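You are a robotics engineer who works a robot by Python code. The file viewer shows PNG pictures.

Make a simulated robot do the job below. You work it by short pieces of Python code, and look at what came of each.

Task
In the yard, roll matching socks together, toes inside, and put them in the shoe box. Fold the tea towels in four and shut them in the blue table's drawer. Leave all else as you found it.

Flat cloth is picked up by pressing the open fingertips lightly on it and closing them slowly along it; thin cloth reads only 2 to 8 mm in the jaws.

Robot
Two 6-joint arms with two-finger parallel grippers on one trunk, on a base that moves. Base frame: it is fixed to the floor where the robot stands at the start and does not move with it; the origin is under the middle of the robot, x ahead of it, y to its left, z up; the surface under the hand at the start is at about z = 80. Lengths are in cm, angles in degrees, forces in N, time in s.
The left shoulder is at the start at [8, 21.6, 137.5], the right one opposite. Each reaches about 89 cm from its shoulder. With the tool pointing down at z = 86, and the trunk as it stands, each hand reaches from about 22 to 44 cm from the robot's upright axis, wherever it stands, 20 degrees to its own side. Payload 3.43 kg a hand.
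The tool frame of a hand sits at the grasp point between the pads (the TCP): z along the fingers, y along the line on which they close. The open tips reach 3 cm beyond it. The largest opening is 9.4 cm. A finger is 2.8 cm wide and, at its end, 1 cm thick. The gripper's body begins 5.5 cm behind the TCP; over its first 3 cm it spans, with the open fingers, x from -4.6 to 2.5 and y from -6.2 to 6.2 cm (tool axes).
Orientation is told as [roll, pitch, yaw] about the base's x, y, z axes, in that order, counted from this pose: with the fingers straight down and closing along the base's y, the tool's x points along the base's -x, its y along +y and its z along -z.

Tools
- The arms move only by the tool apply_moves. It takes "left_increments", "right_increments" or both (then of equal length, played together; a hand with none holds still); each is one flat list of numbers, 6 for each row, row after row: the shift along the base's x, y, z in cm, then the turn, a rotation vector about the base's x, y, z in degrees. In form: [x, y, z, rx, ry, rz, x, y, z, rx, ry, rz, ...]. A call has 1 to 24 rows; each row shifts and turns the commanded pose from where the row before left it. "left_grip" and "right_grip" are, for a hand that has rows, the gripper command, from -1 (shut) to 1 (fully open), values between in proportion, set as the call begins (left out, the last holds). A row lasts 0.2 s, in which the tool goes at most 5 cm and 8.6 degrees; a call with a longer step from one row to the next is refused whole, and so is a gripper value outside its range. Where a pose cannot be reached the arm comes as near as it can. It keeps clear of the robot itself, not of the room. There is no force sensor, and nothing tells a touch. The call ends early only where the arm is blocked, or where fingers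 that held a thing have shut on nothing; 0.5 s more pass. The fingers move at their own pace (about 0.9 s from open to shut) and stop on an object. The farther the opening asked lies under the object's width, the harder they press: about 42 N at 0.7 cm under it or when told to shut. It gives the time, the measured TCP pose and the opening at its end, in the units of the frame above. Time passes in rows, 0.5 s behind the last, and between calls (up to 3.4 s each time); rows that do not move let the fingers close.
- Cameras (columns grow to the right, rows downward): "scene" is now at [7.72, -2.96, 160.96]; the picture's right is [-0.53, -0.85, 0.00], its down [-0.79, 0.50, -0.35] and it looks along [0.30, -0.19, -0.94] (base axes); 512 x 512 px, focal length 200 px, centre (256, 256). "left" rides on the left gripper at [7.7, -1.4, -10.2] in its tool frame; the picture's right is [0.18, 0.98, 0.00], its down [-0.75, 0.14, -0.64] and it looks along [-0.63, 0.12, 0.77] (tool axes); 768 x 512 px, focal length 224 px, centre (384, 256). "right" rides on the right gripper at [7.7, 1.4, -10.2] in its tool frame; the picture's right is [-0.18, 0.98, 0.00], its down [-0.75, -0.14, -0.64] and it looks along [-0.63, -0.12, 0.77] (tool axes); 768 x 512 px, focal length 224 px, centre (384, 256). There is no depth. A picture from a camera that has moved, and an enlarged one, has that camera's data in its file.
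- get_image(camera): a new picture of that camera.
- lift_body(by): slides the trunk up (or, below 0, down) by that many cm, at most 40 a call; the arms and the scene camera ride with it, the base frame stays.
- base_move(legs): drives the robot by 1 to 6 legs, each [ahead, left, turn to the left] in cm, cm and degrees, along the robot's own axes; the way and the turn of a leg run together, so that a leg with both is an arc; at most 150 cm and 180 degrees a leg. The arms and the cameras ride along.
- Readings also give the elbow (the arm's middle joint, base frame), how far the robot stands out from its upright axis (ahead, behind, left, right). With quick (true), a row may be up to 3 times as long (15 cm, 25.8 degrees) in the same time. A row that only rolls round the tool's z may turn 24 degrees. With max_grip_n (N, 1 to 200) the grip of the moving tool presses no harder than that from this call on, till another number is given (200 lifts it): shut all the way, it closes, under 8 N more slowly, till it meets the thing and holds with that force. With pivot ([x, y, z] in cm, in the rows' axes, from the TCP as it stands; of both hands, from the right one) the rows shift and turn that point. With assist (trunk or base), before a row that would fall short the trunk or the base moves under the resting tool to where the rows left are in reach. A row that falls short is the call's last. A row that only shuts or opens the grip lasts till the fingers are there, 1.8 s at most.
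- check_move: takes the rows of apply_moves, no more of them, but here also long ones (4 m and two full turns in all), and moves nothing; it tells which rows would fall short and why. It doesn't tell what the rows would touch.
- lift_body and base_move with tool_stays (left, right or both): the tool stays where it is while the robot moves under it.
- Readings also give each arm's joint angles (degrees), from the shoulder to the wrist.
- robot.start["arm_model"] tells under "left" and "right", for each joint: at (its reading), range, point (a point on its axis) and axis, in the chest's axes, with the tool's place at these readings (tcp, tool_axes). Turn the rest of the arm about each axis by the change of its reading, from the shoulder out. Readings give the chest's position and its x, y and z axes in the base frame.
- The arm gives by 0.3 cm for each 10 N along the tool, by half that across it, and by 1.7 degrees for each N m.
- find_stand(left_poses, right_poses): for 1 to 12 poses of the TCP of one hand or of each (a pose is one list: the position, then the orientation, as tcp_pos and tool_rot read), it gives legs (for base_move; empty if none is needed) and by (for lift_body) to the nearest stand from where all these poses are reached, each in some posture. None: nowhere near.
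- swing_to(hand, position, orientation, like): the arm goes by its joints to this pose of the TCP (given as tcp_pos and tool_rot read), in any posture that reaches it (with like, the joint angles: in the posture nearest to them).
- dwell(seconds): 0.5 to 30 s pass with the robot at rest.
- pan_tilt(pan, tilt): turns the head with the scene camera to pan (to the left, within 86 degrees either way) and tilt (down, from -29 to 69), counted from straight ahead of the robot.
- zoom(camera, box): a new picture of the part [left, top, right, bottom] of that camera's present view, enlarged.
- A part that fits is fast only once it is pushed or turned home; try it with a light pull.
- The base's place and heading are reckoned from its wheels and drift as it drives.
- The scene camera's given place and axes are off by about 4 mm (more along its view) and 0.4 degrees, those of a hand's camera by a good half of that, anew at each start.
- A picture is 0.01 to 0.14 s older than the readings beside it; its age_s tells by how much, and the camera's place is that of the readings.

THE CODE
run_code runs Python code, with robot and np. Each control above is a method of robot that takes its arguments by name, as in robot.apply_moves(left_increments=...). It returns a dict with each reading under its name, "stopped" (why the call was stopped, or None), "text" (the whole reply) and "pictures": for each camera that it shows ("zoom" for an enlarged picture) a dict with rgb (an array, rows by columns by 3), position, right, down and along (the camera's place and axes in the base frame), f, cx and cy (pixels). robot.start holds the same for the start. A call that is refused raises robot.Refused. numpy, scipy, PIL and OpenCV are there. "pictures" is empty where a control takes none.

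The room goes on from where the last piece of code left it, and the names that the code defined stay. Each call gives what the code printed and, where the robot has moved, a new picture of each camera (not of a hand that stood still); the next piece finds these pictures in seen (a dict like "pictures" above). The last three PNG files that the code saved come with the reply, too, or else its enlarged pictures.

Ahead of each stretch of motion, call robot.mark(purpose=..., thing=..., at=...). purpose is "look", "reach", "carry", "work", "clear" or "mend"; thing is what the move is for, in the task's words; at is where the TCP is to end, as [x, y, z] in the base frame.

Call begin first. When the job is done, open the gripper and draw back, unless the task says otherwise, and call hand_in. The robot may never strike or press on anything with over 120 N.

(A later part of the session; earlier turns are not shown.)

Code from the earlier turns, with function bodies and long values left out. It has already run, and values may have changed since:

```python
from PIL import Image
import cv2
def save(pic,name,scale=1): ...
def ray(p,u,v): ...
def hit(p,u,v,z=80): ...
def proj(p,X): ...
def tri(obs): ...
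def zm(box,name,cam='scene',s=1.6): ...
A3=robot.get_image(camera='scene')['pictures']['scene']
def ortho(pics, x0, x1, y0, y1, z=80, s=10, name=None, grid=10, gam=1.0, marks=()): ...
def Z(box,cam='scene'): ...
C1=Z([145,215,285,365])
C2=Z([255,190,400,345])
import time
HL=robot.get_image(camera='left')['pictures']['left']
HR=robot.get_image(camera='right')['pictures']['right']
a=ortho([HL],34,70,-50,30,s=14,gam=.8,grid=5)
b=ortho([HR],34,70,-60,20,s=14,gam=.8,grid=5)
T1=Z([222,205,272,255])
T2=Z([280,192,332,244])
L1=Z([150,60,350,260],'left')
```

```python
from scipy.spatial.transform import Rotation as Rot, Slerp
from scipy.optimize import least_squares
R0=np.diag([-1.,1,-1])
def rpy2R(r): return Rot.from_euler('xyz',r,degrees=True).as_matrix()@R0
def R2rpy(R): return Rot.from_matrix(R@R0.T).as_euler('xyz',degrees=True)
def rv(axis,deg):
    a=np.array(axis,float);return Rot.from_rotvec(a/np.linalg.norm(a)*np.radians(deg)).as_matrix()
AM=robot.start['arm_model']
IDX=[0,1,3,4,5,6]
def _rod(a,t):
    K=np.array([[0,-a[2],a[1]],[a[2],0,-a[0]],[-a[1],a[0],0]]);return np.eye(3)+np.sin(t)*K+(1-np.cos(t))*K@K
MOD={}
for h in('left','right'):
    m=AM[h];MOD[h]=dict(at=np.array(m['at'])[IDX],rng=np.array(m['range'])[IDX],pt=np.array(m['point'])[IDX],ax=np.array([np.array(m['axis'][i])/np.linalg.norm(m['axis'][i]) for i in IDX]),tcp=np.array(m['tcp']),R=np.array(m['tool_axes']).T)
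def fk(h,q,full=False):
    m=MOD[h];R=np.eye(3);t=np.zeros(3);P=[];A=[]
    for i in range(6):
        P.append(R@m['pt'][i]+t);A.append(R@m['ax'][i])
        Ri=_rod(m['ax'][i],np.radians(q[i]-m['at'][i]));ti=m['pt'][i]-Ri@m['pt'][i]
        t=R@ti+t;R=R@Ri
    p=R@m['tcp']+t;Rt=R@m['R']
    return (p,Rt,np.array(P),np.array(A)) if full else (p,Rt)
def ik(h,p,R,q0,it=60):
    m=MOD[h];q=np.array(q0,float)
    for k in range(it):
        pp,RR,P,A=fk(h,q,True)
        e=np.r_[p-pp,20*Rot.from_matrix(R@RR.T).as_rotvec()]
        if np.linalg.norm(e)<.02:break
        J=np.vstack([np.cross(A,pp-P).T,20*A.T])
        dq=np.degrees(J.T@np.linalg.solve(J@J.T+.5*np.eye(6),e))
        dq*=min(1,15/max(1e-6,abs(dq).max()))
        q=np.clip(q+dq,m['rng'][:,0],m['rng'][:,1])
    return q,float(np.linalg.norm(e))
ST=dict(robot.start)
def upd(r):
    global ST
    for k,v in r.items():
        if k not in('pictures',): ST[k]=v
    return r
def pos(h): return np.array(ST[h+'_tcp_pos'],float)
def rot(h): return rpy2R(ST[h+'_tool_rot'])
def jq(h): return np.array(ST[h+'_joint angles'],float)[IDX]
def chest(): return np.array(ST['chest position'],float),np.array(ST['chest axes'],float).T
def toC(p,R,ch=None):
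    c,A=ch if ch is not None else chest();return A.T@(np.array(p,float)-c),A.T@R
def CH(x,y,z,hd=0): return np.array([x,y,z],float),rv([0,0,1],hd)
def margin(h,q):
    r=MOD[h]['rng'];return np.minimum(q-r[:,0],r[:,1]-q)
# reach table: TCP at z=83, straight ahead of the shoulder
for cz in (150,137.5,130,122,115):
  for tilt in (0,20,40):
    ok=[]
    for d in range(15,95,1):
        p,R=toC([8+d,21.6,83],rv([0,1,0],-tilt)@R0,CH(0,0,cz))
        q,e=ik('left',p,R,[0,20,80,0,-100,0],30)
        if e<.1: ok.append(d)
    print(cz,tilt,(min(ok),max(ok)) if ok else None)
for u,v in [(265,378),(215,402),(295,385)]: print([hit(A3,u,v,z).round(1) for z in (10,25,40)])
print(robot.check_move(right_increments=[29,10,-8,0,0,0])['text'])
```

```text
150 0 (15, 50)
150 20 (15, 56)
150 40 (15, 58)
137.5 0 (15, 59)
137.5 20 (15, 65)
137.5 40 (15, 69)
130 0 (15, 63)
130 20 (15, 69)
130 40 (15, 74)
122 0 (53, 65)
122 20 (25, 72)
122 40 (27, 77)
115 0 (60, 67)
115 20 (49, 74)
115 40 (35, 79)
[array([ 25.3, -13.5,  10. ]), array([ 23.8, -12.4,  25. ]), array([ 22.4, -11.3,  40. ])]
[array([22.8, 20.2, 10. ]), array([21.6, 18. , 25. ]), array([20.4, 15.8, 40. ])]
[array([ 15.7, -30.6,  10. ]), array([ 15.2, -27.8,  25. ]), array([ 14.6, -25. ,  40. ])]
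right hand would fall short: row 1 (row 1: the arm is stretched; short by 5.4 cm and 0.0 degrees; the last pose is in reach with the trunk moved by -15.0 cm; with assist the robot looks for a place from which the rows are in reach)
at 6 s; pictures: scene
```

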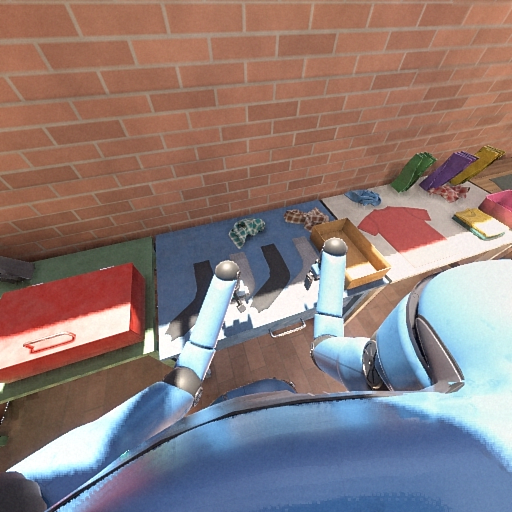

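```python
for x in (72,80,88,96,104):
    r=robot.find_stand(right_poses=[[x,-22,83,0,0,0]])
    print(x,{k:v for k,v in r.items() if k in('legs','by')},r['text'][:200].replace('\n',' | '))
U=Z([400,0,560,60],'left');save(U,'u.png')
U2=Z([195,355,315,425]);save(U2,'u2.png',1.5)
```

```text
72 {'legs': [[15.0, -7.5, 0.0]], 'by': -10.0} legs: [[15.0, -7.5, 0.0]] | by: -10.0
80 {'legs': [[15.0, -7.5, 0.0], [0.0, 0.0, 30.0]], 'by': -10.0} legs: [[15.0, -7.5, 0.0], [0.0, 0.0, 30.0]] | by: -10.0
88 {'legs': [[15.0, -15.0, 0.0], [0.0, 0.0, 60.0]], 'by': -10.0} legs: [[15.0, -15.0, 0.0], [0.0, 0.0, 60.0]] | by: -10.0
96 {'legs': [[15.0, -15.0, 0.0], [0.0, 0.0, 60.0]], 'by': -20.0} legs: [[15.0, -15.0, 0.0], [0.0, 0.0, 60.0]] | by: -20.0
104 {'legs': None, 'by': None} legs: None | by: None
at 6 s; pictures: scene, u.png, u2.png
```

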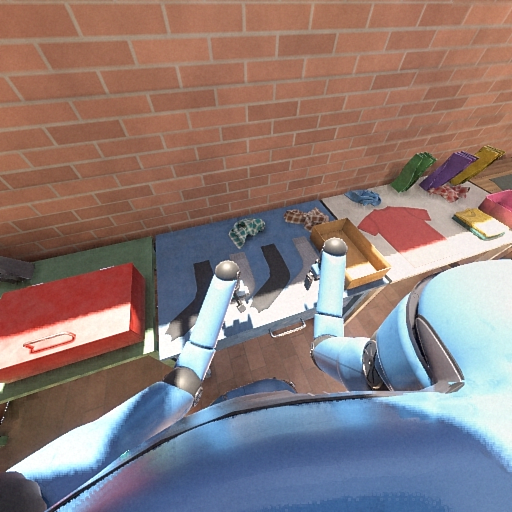

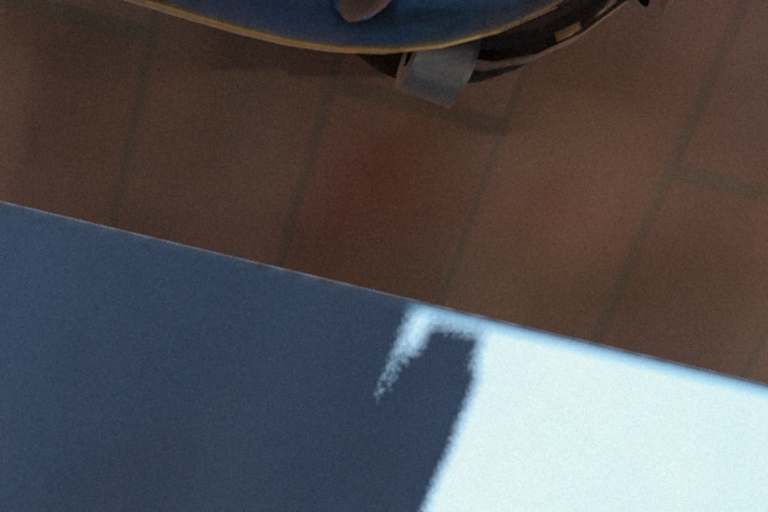

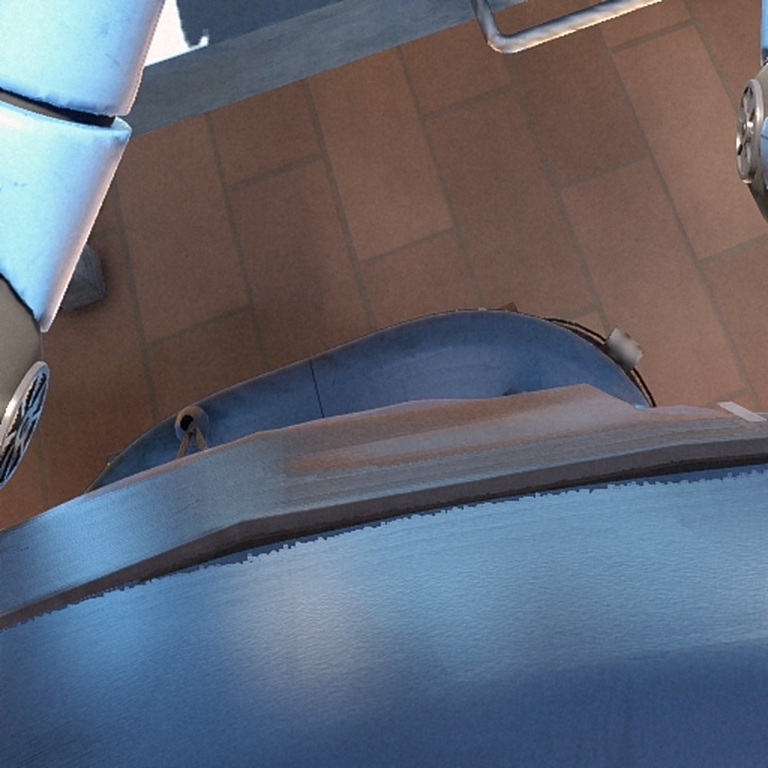

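```python
def segd(a,b,c,d):
    t=np.linspace(0,1,9)[:,None];P=a+(b-a)*t;Q=c+(d-c)*t
    return np.linalg.norm(P[:,None]-Q[None],axis=2).min()
def caps(h,q):
    p,R,P,A=fk(h,q,True)
    return [(P[1],P[2],6),(P[2],P[4],4.8),(P[4],p-R[:,2]*7,5),(p+R@[0,-4,-7],p+R@[0,4,-7],3.5),(p+R@[7.7,0,-11],p+R@[3,0,-15],2.5),(p-R[:,2]*5,p+R[:,2]*2,2)]
def armgap(ql,qr):
    return min(segd(a,b,c,d)-r1-r2 for a,b,r1 in caps('left',ql) for c,d,r2 in caps('right',qr))
def seed(h,p):
    a=np.degrees(np.arctan2(p[1]-(21.6 if h=='left' else -21.6),p[0]-8))
    return np.array([a,20,80,0,-100,-a]) if h=='left' else np.array([-a,20,80,0,-100,a])
def solve(h,p,R,ch,q0=None):
    pc,Rc=toC(p,R,ch)
    q,e=ik(h,pc,Rc,seed(h,pc) if q0 is None else q0,40)
    return q,e
def Y(a): return rv([0,0,1],a)@R0
def evalstand(ch,W):
    worst=1e9;g=1e9
    for pl,Rl,pr,Rr in W:
        ql,el=solve('left',pl,Rl,ch);qr,er=solve('right',pr,Rr,ch)
        if max(el,er)>.1: return None
        worst=min(worst,margin('left',ql).min(),margin('right',qr).min());g=min(g,armgap(ql,qr))
    return round(worst,1),round(g,1)
def pairW(y0,y1):
    W=[]
    for y,z in((y0,83),(y0,97),(y1,97),(y1,83)):
        W.append(([47,y+13,z],Y(34),[73,y,z],Y(90)))
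    return W
for nm,(y0,y1) in dict(CA=(-30.5,5.6),DB=(-49,-13)).items():
    res=[]
    for hd in(0,15,30):
        for by in range(-40,5,5):
            for cz in(137.5,143):
                e=evalstand(CH(14,by,cz,hd),pairW(y0,y1))
                if e: res.append((min(e[0],2*e[1]),hd,by,cz,e))
    print(nm);[print('  ',r) for r in sorted(res)[::-1][:8]]
```

```text
CA
   (np.float64(-0.4), 30, -15, 143, (np.float64(0.1), np.float64(-0.2)))
DB
   (np.float64(0.3), 30, -35, 143, (np.float64(0.3), np.float64(0.9)))
at 6 s; pictures: none, as the robot has not moved
```

```python
def YT(a,t): 
    # yaw a, then lean t about the closing axis (t>0: fingers point away from the camera side)
    return rv([0,0,1],a)@rv([0,1,0],-t)@R0
def stretch(h,q):
    return q[2]
def evalstand2(ch,W):
    worst=1e9;g=1e9;el=1e9
    for pl,Rl,pr,Rr in W:
        ql,e1=solve('left',pl,Rl,ch)
        if e1>.1: return None
        qr,e2=solve('right',pr,Rr,ch)
        if e2>.1: return None
        worst=min(worst,margin('left',ql).min(),margin('right',qr).min());g=min(g,armgap(ql,qr));el=min(el,ql[2],qr[2])
    return round(float(worst),1),round(float(g),1),round(float(el))
t0=time.time()
for nm,(y0,y1) in dict(CA=(-30.5,5.6)).items():
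    res=[]
    for hd in(0,20,40):
      for by in range(-25,5,5):
        for cz in(137.5,143):
          for la in (34,10):
            for rt in (0,15):
                W=[]
                for y,z,k in((y0,83,0),(y0,96,1),(y1,96,1),(y1,83,0)):
                    W.append(([47,y+13,z],rv([0,1,0],-20*k)@YT(la,5),[73,y,z],rv([0,1,0],-10*k)@YT(90,rt)))
                e=evalstand2(CH(14,by,cz,hd),W)
                if e: res.append((min(e[0],2*e[1]),hd,by,cz,la,rt,e))
    print(nm,time.time()-t0);[print('  ',r) for r in sorted(res)[::-1][:12]]
```

```text
CA 2.2447457313537598
   (13.4, 40, -25, 143, 10, 15, (13.4, 7.0, 36))
   (12.2, 40, -25, 143, 34, 15, (13.4, 6.1, 36))
   (9.0, 20, -15, 143, 10, 15, (13.8, 4.5, 23))
   (7.2, 20, -15, 143, 34, 15, (13.8, 3.6, 23))
   (6.4, 20, -20, 137.5, 34, 15, (6.4, 6.6, 29))
   (6.4, 20, -20, 137.5, 10, 15, (6.4, 6.6, 29))
   (6.2, 40, -20, 143, 10, 15, (11.5, 3.1, 52))
   (5.2, 40, -20, 143, 10, 0, (11.5, 2.6, 38))
   (4.8, 20, -15, 137.5, 34, 15, (4.8, 3.2, 49))
   (4.8, 20, -15, 137.5, 10, 15, (4.8, 3.2, 49))
   (4.2, 40, -20, 143, 34, 15, (11.5, 2.1, 52))
   (3.8, 40, -25, 137.5, 34, 15, (3.8, 6.1, 55))
at 6 s; pictures: none, as the robot has not moved
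```

```python
def base(): return np.array(ST['robot x, y, heading'],float)
def leg_to(x,y,hd,frm=None):
    b=base() if frm is None else np.array(frm,float);th=np.radians(hd-b[2])
    D=rv([0,0,1],-b[2])[:2,:2]@(np.array([x,y])-b[:2])
    k=1 if abs(th)<1e-4 else (th/2)/np.sin(th/2)
    v=k*rv([0,0,1],-np.degrees(th)/2)[:2,:2]@D
    return [float(v[0]),float(v[1]),float(hd-b[2])]
CMD={}
def sync(hs=('left','right')):
    for h in hs: CMD[h]=(pos(h),rot(h))
def stat(r=None):
    s='t=%.1f base %s chestz %.1f'%(ST['time'],ST['robot x, y, heading'],ST['chest position'][2])
    for h in('left','right'):
        s+='\n %s %s %s gap %s q %s'%(h[0],ST[h+'_tcp_pos'],ST[h+'_tool_rot'],ST[h+'_finger_gap'],[int(round(a)) for a in jq(h)])
    if r is not None and r.get('stopped'): s+='\n STOPPED: '+str(r['stopped'])
    print(s)
def drive(*targets,**kw):
    legs=[];f=base()
    for t in targets: legs.append(leg_to(*t,frm=f));f=t
    r=upd(robot.base_move(legs=legs,**kw));sync();stat(r);return r
def G(gap): return float(np.clip(gap/9.4*2-1,-1,1))
def interp(a,b,t):
    w=Rot.from_matrix(b[1]@a[1].T).as_rotvec()
    return (a[0]+(b[0]-a[0])*t,Rot.from_rotvec(w*t).as_matrix()@a[1])
def P(p,R): return (np.array(p,float),np.array(R,float))
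def dist(a,b): return np.linalg.norm(b[0]-a[0]),np.degrees(Rot.from_matrix(b[1]@a[1].T).magnitude())
def plan(left=None,right=None,v=4.0,w=7.5,n=None):
    """waypoint lists (equal length) -> dense poses, one per row"""
    W={h:[CMD[h]]+[P(*x) for x in l] for h,l in(('left',left),('right',right)) if l is not None}
    K=len(next(iter(W.values())))-1;out={h:[] for h in W}
    for k in range(K):
        vk=v[k] if np.ndim(v) else v
        m=1
        for h in W:
            d,a=dist(W[h][k],W[h][k+1]);m=max(m,int(np.ceil(d/vk-1e-6)),int(np.ceil(a/w-1e-6)))
        if n is not None and n[k]: m=max(m,n[k])
        for h in W: out[h]+=[interp(W[h][k],W[h][k+1],(i+1)/m) for i in range(m)]
    return out
def rows(h,L,start=None):
    a=CMD[h] if start is None else start;o=[]
    for b in L:
        o+=list(b[0]-a[0])+list(np.degrees(Rot.from_matrix(b[1]@a[1].T).as_rotvec()));a=b
    return [round(float(x),4) for x in o]
def sim(pl,ch=None,q0=None,verbose=True):
    Q={h:jq(h) for h in('left','right')} if q0 is None else dict(q0);N=len(next(iter(pl.values())))
    worst={h:[0,1e9,0] for h in pl};g=1e9
    for i in range(N):
        for h in pl:
            q,e=ik(h,*toC(*pl[h][i],ch),Q[h]);worst[h][2]=max(worst[h][2],abs(q-Q[h]).max());Q[h]=q
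            worst[h][0]=max(worst[h][0],e);worst[h][1]=min(worst[h][1],margin(h,q).min())
        g=min(g,armgap(Q['left'],Q['right']))
    if verbose: print('sim rows',N,{h:'err %.1f margin %.0f step %.0f q %s'%(*worst[h],Q[h].round().astype(int)) for h in pl},'armgap %.1f'%g)
    return worst,g,Q
def chk(pl):
    N=len(next(iter(pl.values())));k=int(np.ceil(N/24));idx=list(range(N-1,-1,-k))[::-1]
    r=robot.check_move(**{h+'_increments':rows(h,[pl[h][i] for i in idx]) for h in pl});print('check:',r['text'][:600]);return r
def run(pl,lg=None,rg=None,quiet=False,**kw):
    N=len(next(iter(pl.values())));nc=int(np.ceil(N/24));per=int(np.ceil(N/nc))
    for i in range(0,N,per):
        a={h+'_increments':rows(h,pl[h][i:i+per]) for h in pl}
        if lg is not None and i==0: a['left_grip']=G(lg)
        if rg is not None and i==0: a['right_grip']=G(rg)
        r=upd(robot.apply_moves(**a,**kw))
        for h in pl: CMD[h]=pl[h][i:i+per][-1]
        off={h:dist(CMD[h],(pos(h),rot(h))) for h in pl}
        if r.get('stopped') or any(d>1.5 or a_>6 for d,a_ in off.values()):
            print('OFF',off);print(r['text']);sync(pl.keys());raise RuntimeError('stopped')
    if not quiet: stat(r)
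    return r
def go(left=None,right=None,lg=None,rg=None,v=4.0,w=7.5,n=None,quiet=False,**kw):
    return run(plan(left,right,v,w,n),lg,rg,quiet,**kw)
def cam(c='scene'): return robot.get_image(camera=c)['pictures'][c]
def zat(X,half,c='scene',p=None):
    """zoom about a world point; half = half size in px of the plain picture"""
    p=cam(c) if p is None else p;u,v=proj(p,X);H,W_=p['rgb'].shape[:2];hw=half*W_/H
    u=np.clip(u,hw,W_-hw);v=np.clip(v,half,H-half)
    return Z([u-hw,v-half,u+hw,v+half],c)
upd(r if 'left_tcp_pos' in r else {});sync()
robot.mark(purpose='reach',thing='dark sock',at=[73,-30.5,83])
drive((13,-18,20))
A4=cam();ortho([A4,zat([60,-12,80],95,p=A4)],30,100,-60,35,s=11,name='o1.png',gam=.7);
```

```text
t=8.2 base [12.91, -17.85, 19.7] chestz 137.5
 l [57.9, -7.08, 90.04] [0.0, 0.0, 19.8] gap 9.39 q [-35, 18, 90, 0, -108, 35]
 r [67.56, -41.64, 91.31] [0.1, 0.1, 19.8] gap 9.39 q [29, 10, 104, 0, -114, -29]
at 8 s; pictures: scene, right, left, o1.png
```

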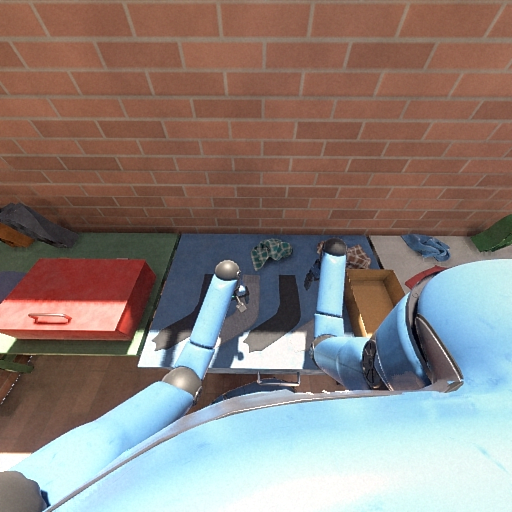

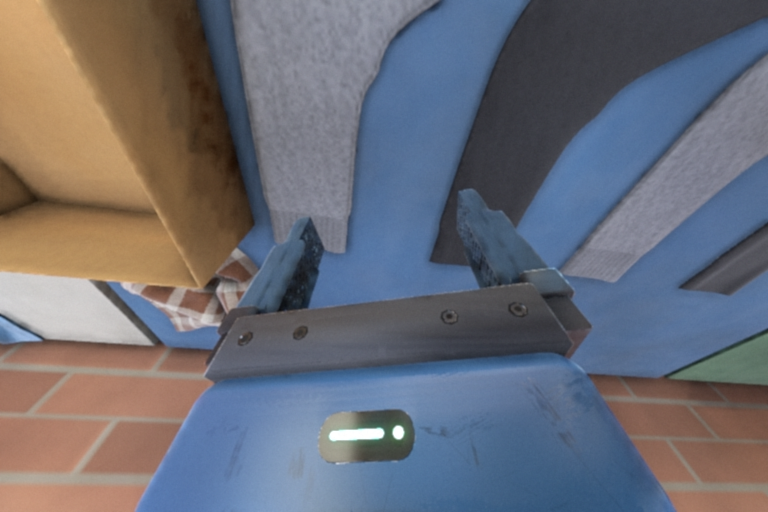

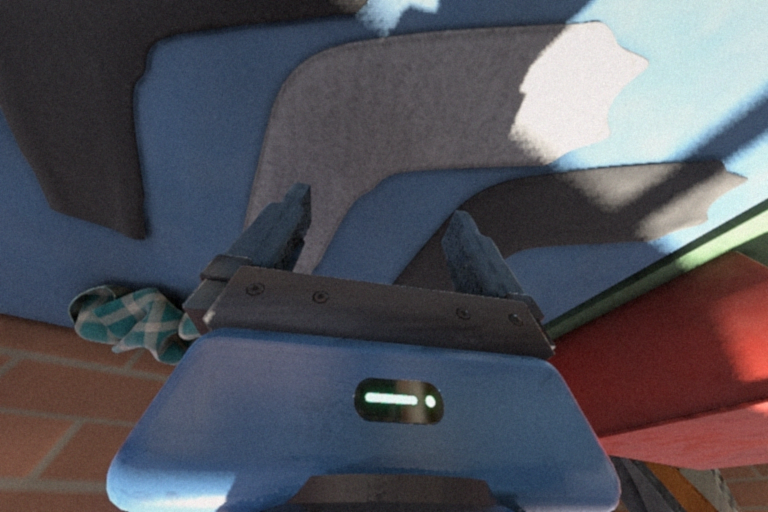

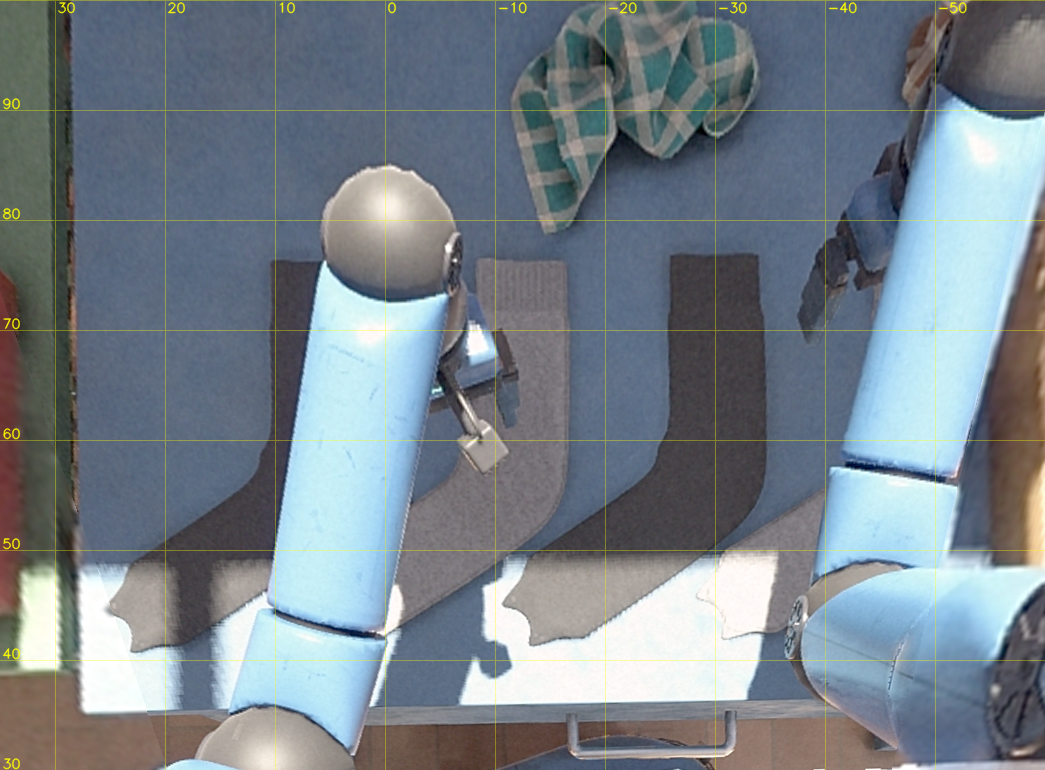

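```python
a=ortho([seen['left']],38,82,-40,30,z=80.25,s=12,gam=.7,grid=5)
b=ortho([seen['right']],38,82,-58,12,z=80.25,s=12,gam=.8,grid=5)
Image.fromarray(np.vstack([a,b])).save('o2.png')
RL=YT(34,5);RR=YT(90,15)
pl=plan([([46.7,-17.4,86],RL)],[([72.6,-29.5,86],RR)])
sim(pl);chk(pl);
```

```text
sim rows 10 {'left': 'err 0.0 margin 7 step 4 q [ -56    7   98   -5 -103   69]', 'right': 'err 0.0 margin 3 step 6 q [  19   15   86   15 -100  -86]'} armgap 6.3
check: every row is in reach
at 8 s; pictures: scene, o2.png
```

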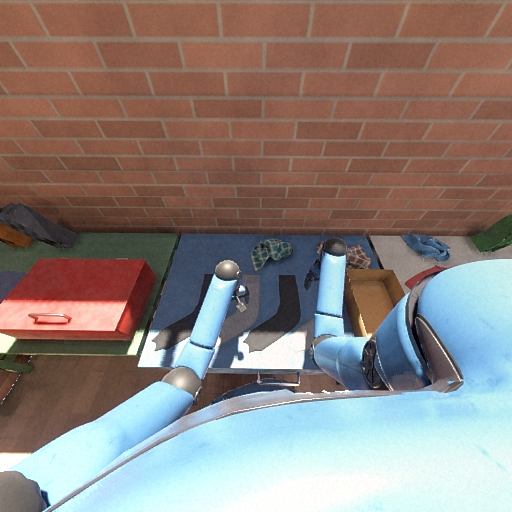

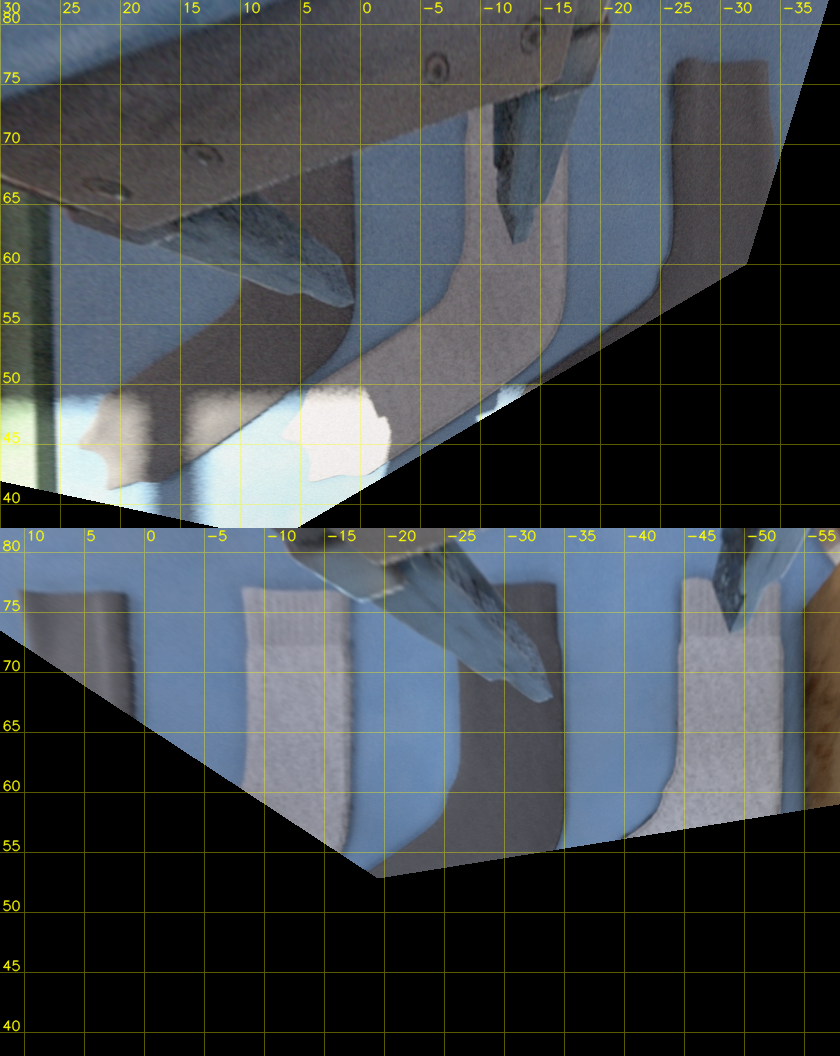

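```python
RL=YT(34,0);RR=YT(90,5)
gl=np.array([47.0,-17.6,83.0]);gr=np.array([72.8,-30.2,83.0])-[0,0.26,0]
robot.mark(purpose='reach',thing='dark sock',at=list(gr))
pl=plan([(gl+[0,0,2.5],RL),(gl+[0,0,.15],RL)],[(gr+[0,0,2.5],RR),(gr+[0,0,.2],RR)],v=[4,1])
sim(pl);run(pl,lg=6,rg=6);
print(CMD['left'][0],CMD['right'][0])
a=zat(pos('left')+[0,0,-2],110,'left');b=zat(pos('right')+[0,0,-2],110,'right')
save(np.vstack([a['rgb'],b['rgb']]),'h.png')
```

```text
sim rows 13 {'left': 'err 0.0 margin 7 step 3 q [-54   8  91   0 -99  68]', 'right': 'err 0.0 margin 2 step 6 q [ 16  15  82   5 -97 -85]'} armgap 5.9
t=11.2 base [12.89, -17.84, 19.7] chestz 137.5
 l [46.86, -17.5, 83.32] [-0.1, -0.1, 34.2] gap 6.01 q [-54, 8, 92, 0, -100, 68]
 r [72.65, -30.28, 83.4] [-0.1, -4.9, 89.9] gap 6.01 q [16, 15, 82, 5, -97, -85]
[ 47.   -17.6   83.15] [ 72.8  -30.46  83.2 ]
at 11 s; pictures: scene, right, left, h.png
```

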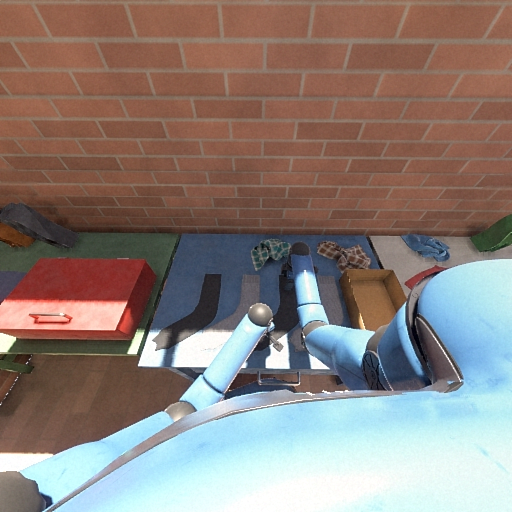

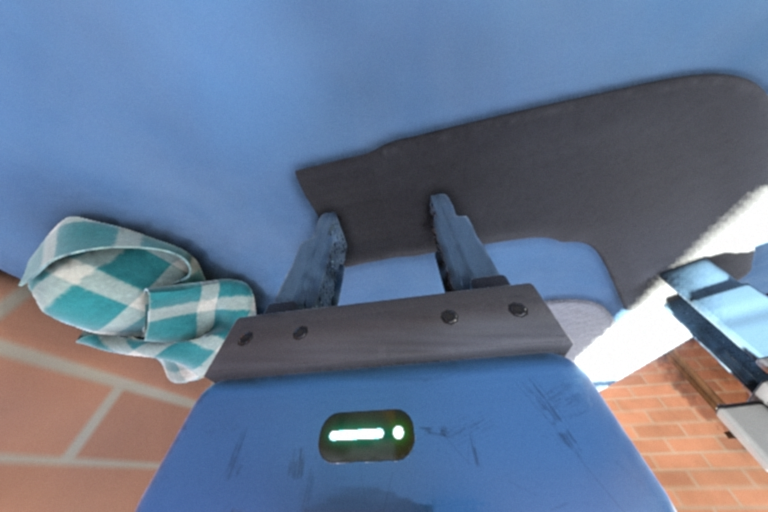

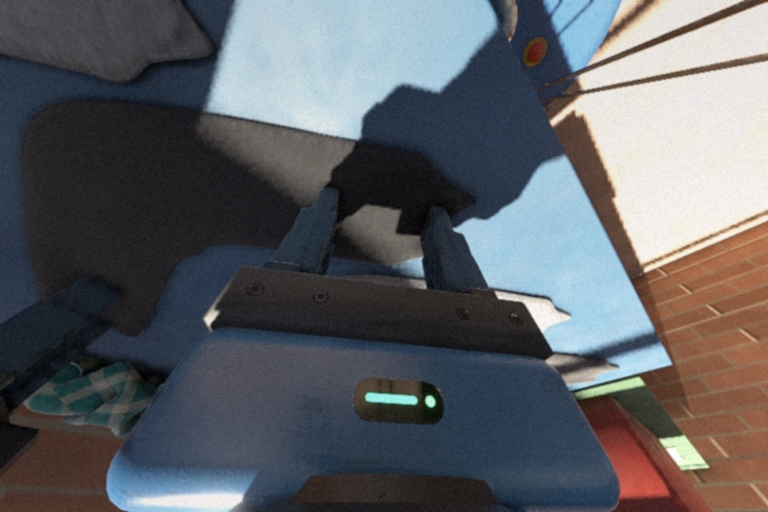

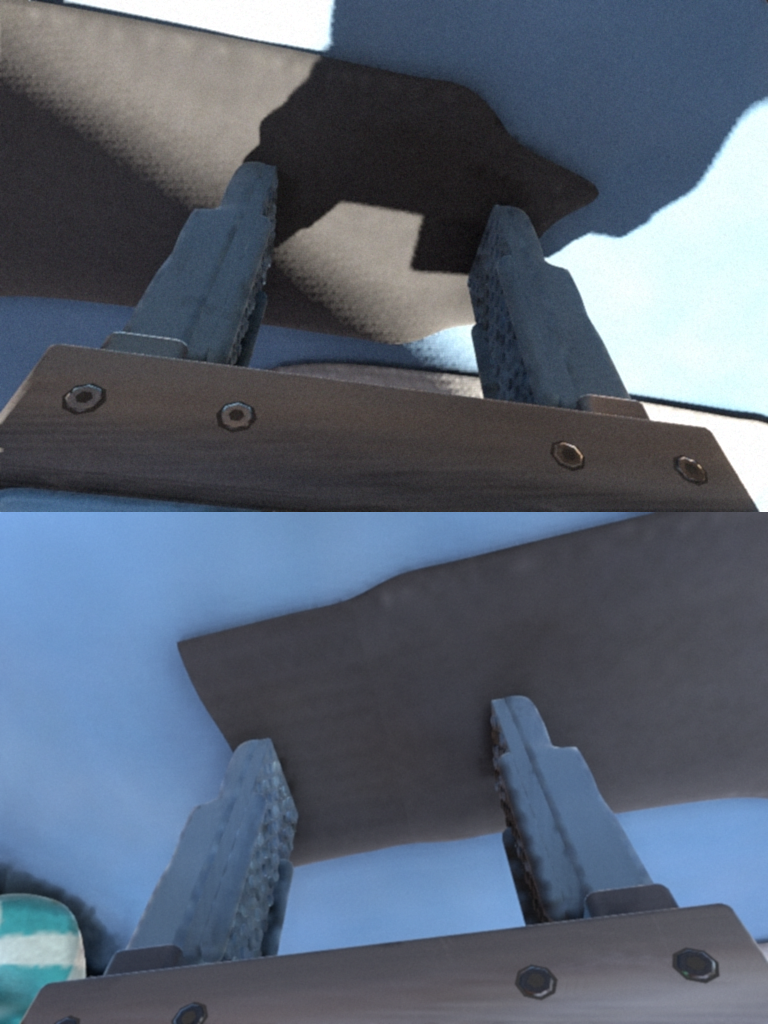

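```python
robot.mark(purpose='reach',thing='dark sock',at=[69.8,-30.4,83.2])
fd=np.array([.56,-.83,0]);ld=np.array([-1.,0,0])
for g in (4,2,0):
    go([(CMD['left'][0]+fd*.9,RL)],[(CMD['right'][0]+ld*.9,RR)],lg=g,rg=g,n=[2],quiet=g>0)
a=zat(pos('left')+[0,0,-2],130,'left');b=zat(pos('right')+[0,0,-2],130,'right')
save(np.vstack([a['rgb'],b['rgb']]),'h.png')
```

```text
t=14.2 base [12.89, -17.84, 19.7] chestz 137.5
 l [48.34, -19.66, 83.33] [-0.2, -0.1, 34.1] gap 0.42 q [-55, 12, 86, 0, -98, 70]
 r [69.98, -30.37, 83.39] [0.0, -5.0, 89.9] gap 0.37 q [16, 11, 88, 5, -98, -85]
at 14 s; pictures: scene, right, left, h.png
```

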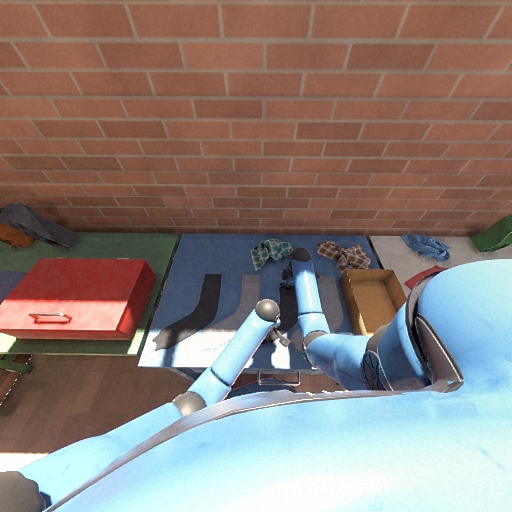

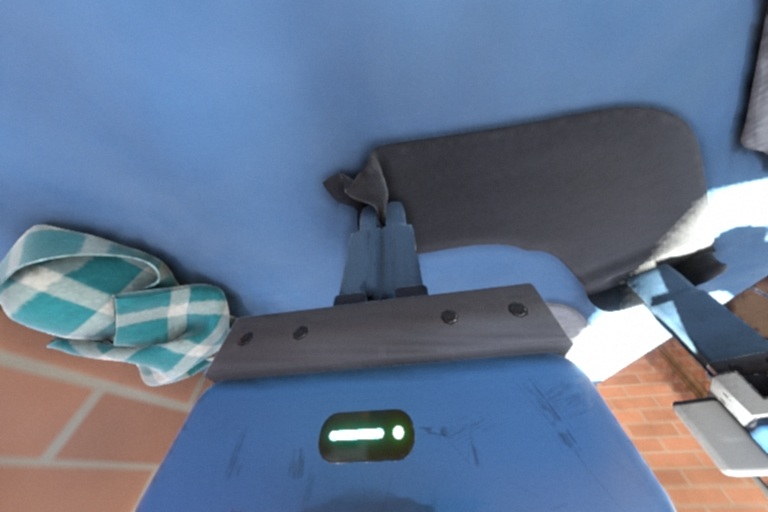

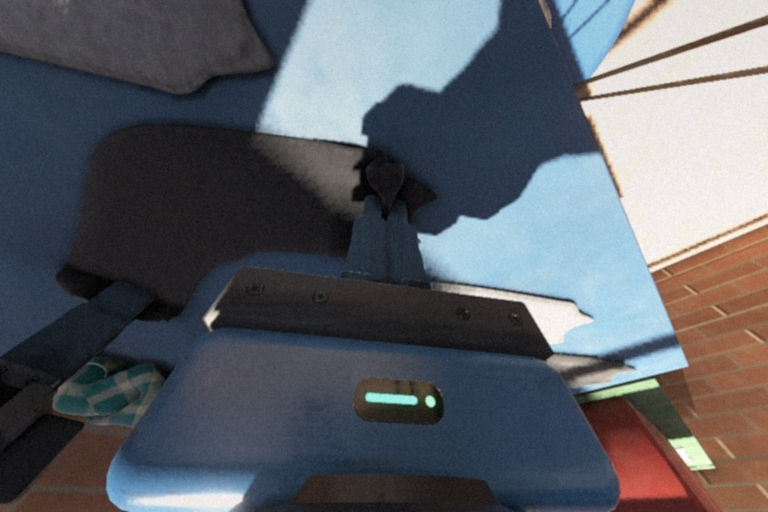

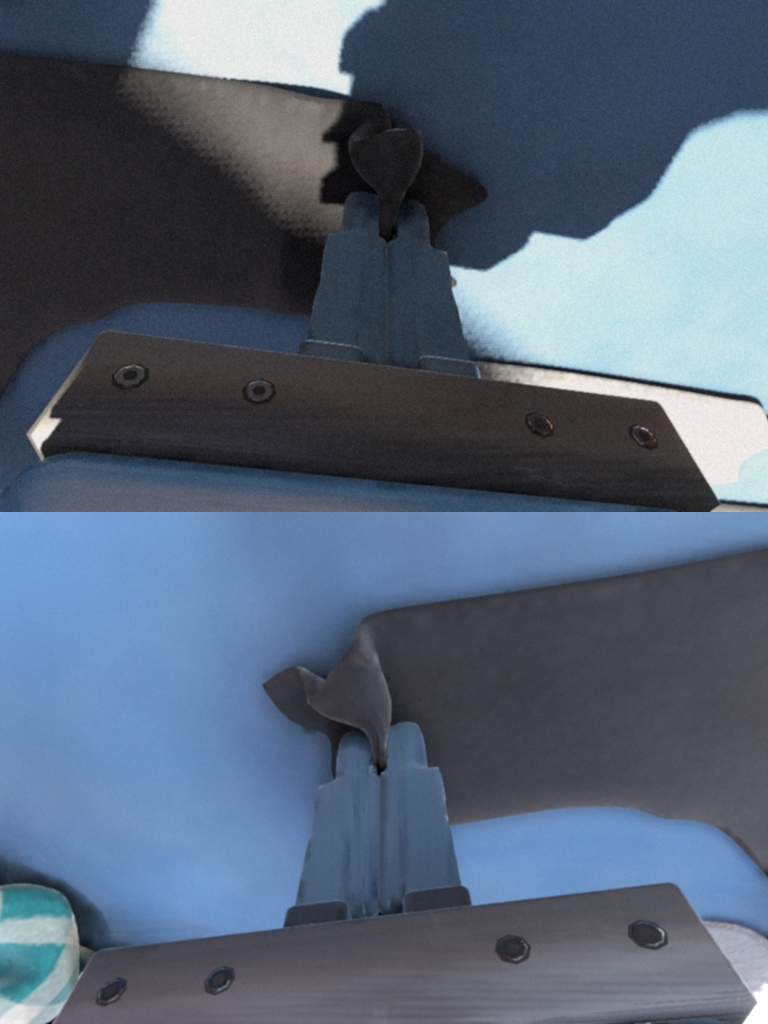

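```python
L0=CMD['left'][0].copy();Rr0=CMD['right'][0].copy()
off=np.array([-.6,35.6,0]);hd_=np.array([-.44,-.9,0])
RL2=rv([.9,-.44,0],0)@rv([0,1,0],-12)@RL;RR2=rv([0,1,0],-6)@YT(90,10)
up=np.array([0,0,1.])
robot.mark(purpose='carry',thing='dark sock',at=list(Rr0+off))
pl=plan([(L0+up*7+hd_*2,interp(P(L0,RL),P(L0,RL2),.6)[1]),(L0+up*12+off*.12,RL2),(L0+off+hd_*6+up*12,RL2)],
        [(Rr0+up*7+hd_*2,RR),(Rr0+up*12+off*.12,RR2),(Rr0+off+hd_*6+up*12,RR2)],v=[2.5,2.5,3])
sim(pl);r=chk(pl)
if 'every row' in r['text']: run(pl)
A=cam();b=zat([58,5,86],60,p=A);save(b,'s.png',1.6)
```

```text
sim rows 16 {'left': 'err 0.0 margin 4 step 6 q [ -10   -6  129    2 -111   25]', 'right': 'err 0.0 margin 3 step 4 q [ -20   24   90    4 -103  -49]'} armgap 0.9
check: left hand would fall short: row 2, 3 (row 2: the arm would meet the robot's body; short by 2.3 cm and 2.0 degrees; another posture of the arm reaches the last pose; with assist the robot looks for a place from which the rows are in reach)
at 14 s; pictures: scene, s.png
```

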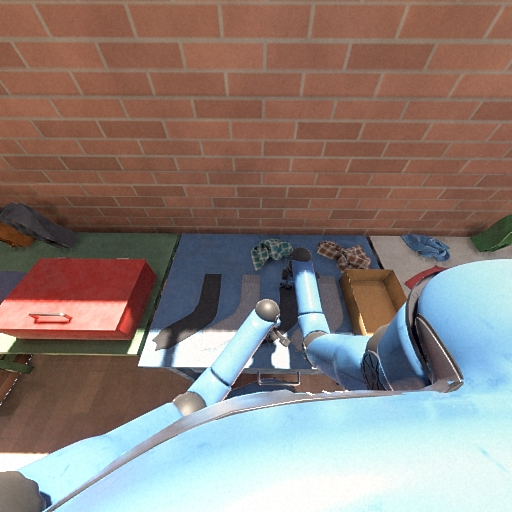

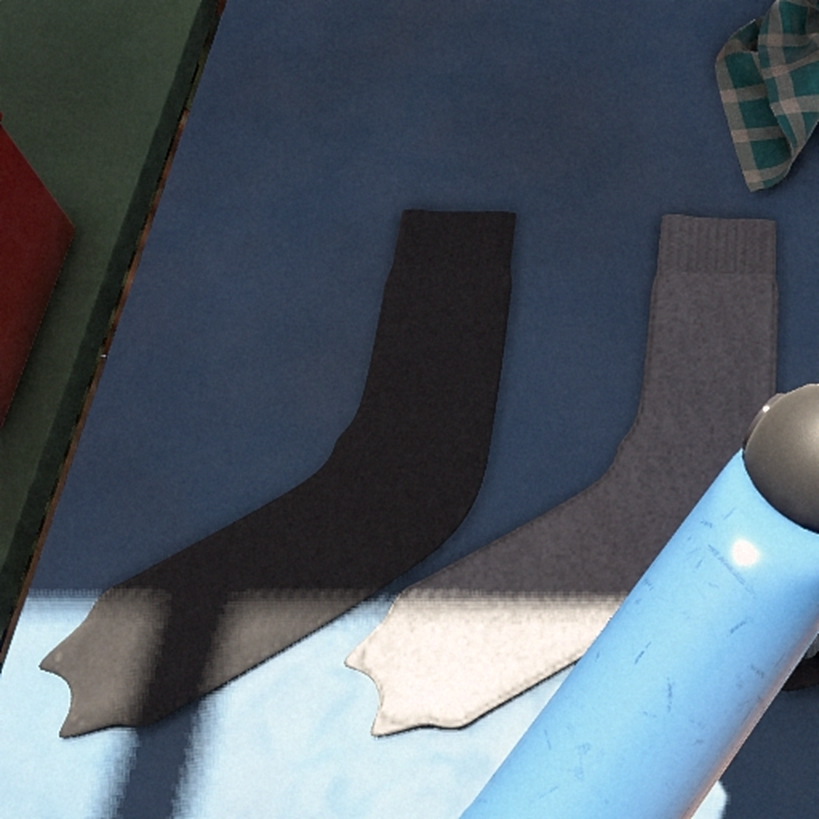

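```python
for k,(dl,tl) in enumerate([((1,2),12),((2,3),12),((0,0),6)]):
    RL2=rv([0,1,0],-tl)@RL
    d1=np.array([dl[0],dl[1],7.]);d2=np.array([dl[0]+1,dl[1]+4,12.])
    pl=plan([(L0+d1,interp(P(L0,RL),P(L0,RL2),.6)[1]),(L0+d2,RL2),(L0+off+hd_*5+up*12,RL2)],
        [(Rr0+d1,RR),(Rr0+d2,RR2),(Rr0+off+hd_*5+up*12,RR2)],v=[2.5,2.5,3])
    sim(pl);r=chk(pl)
```

```text
sim rows 15 {'left': 'err 0.0 margin 4 step 6 q [  -8   -5  128    3 -111   23]', 'right': 'err 0.0 margin 5 step 4 q [ -21   25   88    4 -102  -49]'} armgap 3.6
check: every row is in reach
sim rows 16 {'left': 'err 0.0 margin 4 step 5 q [  -8   -5  128    3 -111   23]', 'right': 'err 0.0 margin 6 step 4 q [ -21   25   88    4 -102  -49]'} armgap 4.3
check: every row is in reach
sim rows 16 {'left': 'err 1.2 margin 0 step 5 q [  -9   -2  125    1 -115   24]', 'right': 'err 0.0 margin 4 step 4 q [ -21   25   88    4 -102  -49]'} armgap 2.3
check: left hand would fall short: row 8, 11 (row 8: joint 5 at its end (1 is at the shoulder); short by 2.8 cm and 0.0 degrees; the last pose is in reach with the trunk moved by 5.0 cm; with assist the robot looks for a place from which the rows are in reach)
at 14 s; pictures: scene
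```

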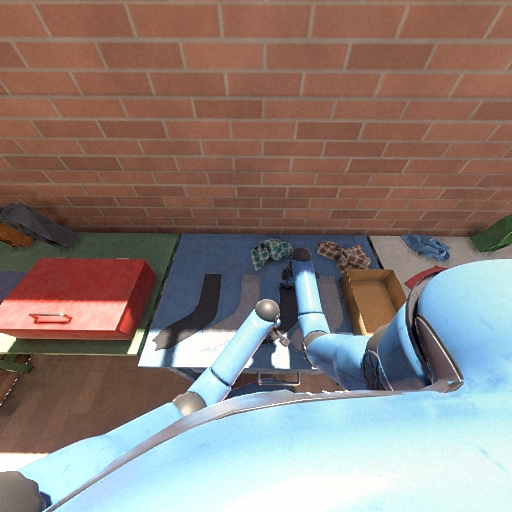

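```python
RL2=rv([0,1,0],-12)@RL
d1=np.array([1,2,7.]);d2=np.array([2,6,12.])
pl=plan([(L0+d1,interp(P(L0,RL),P(L0,RL2),.6)[1]),(L0+d2,RL2),(L0+off+hd_*5+up*12,RL2)],
        [(Rr0+d1,RR),(Rr0+d2,RR2),(Rr0+off+hd_*5+up*12,RR2)],v=[2.5,2.5,3])
run(pl)
A=cam();b=zat([58,5,86],60,p=A);save(b,'s.png',1.6)
```

```text
t=17.8 base [12.89, -17.84, 19.7] chestz 137.5
 l [45.56, 11.38, 95.3] [-6.7, -10.0, 34.4] gap 0.42 q [-8, -6, 129, 3, -111, 23]
 r [67.16, 0.75, 95.33] [-6.3, -10.0, 91.0] gap 0.37 q [-21, 25, 88, 4, -102, -48]
at 18 s; pictures: scene, right, left, s.png
```

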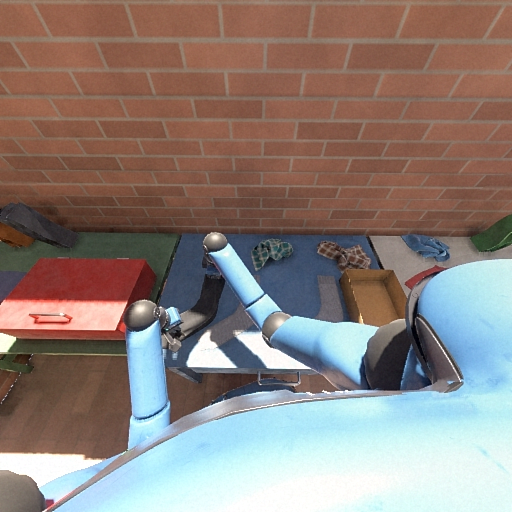

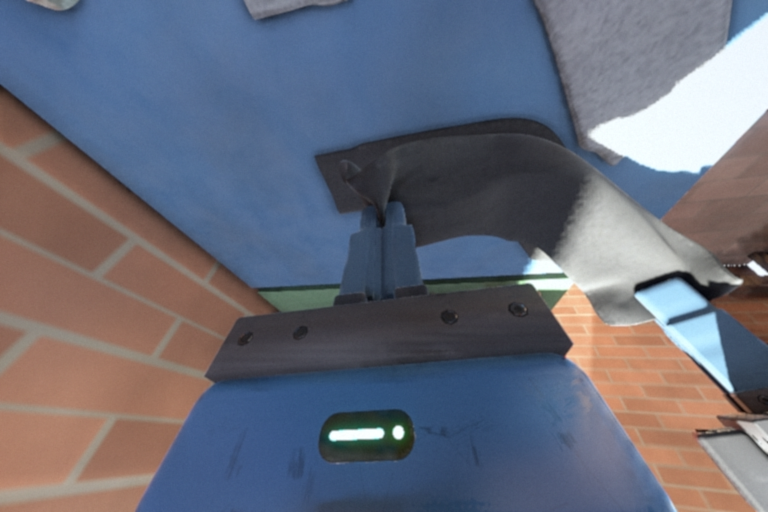

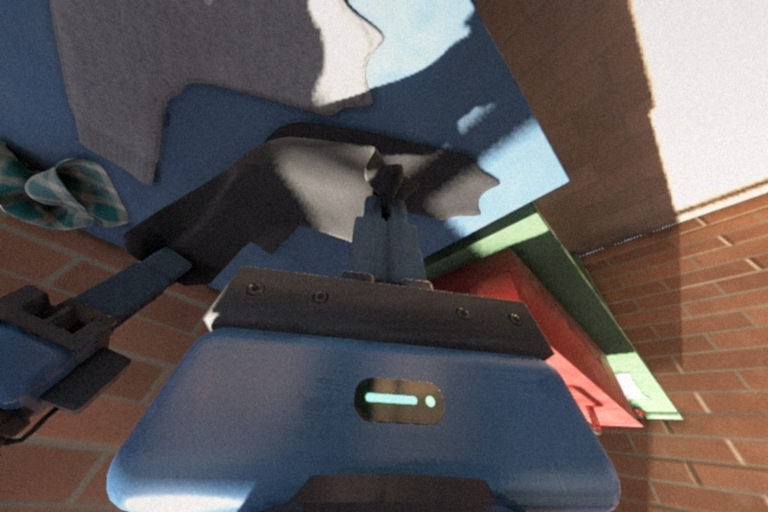

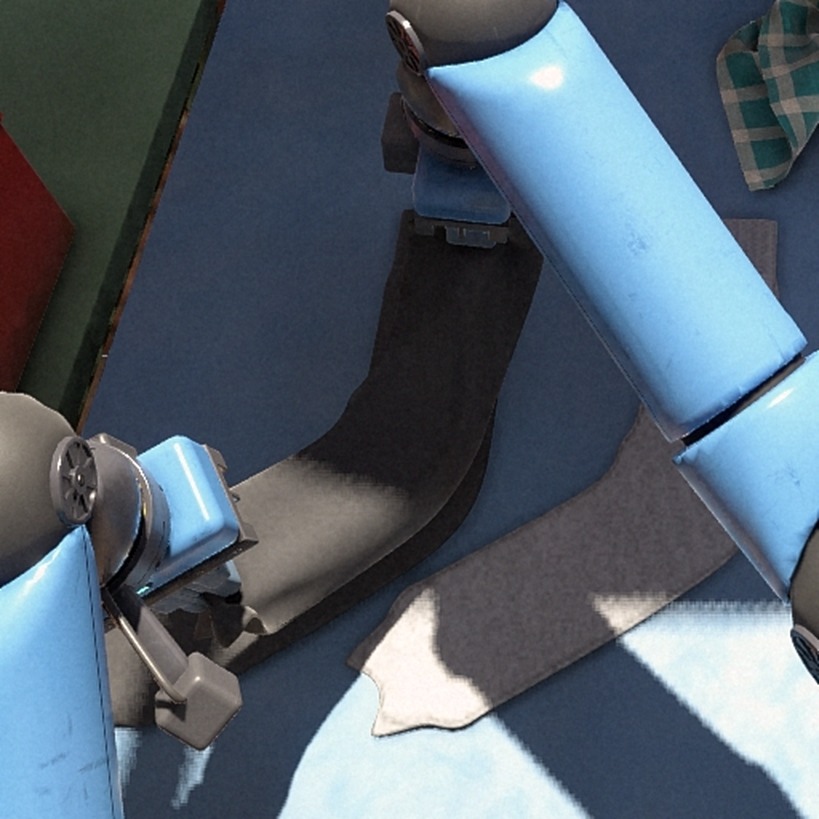

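```python
RRp=YT(90,8)
Lp=L0+off+up*.35;Rp=Rr0+off+up*.4+[0,-.15,0]
pl=plan([(Lp+hd_*3.2+up*6.5,interp(P(L0,RL),P(L0,RL2),.5)[1]),(Lp+hd_*1.2+up*2.5,RL),(Lp,RL)],
        [(Rp+hd_*3.2+up*6.5,interp(P(L0,RRp),P(L0,RR2),.5)[1]),(Rp+hd_*1.2+up*2.5,RRp),(Rp,RRp)],v=[2.5,2,1.2])
sim(pl);r=chk(pl)
if 'every row' in r['text']: run(pl)
A=cam();b=zat([58,8,81],50,p=A);save(b,'s.png',1.6)
```

```text
sim rows 9 {'left': 'err 0.0 margin 5 step 4 q [  -3    1  100    0 -101   17]', 'right': 'err 0.0 margin 16 step 6 q [-22  37  47   6 -79 -49]'} armgap 10.5
check: every row is in reach
t=20.4 base [12.89, -17.84, 19.7] chestz 137.5
 l [47.73, 15.93, 83.62] [-0.4, -0.1, 34.0] gap 0.42 q [-3, 1, 101, 0, -101, 17]
 r [69.31, 5.11, 83.83] [-0.4, -8.0, 90.1] gap 0.37 q [-22, 36, 48, 6, -79, -49]
at 20 s; pictures: scene, right, left, s.png
```

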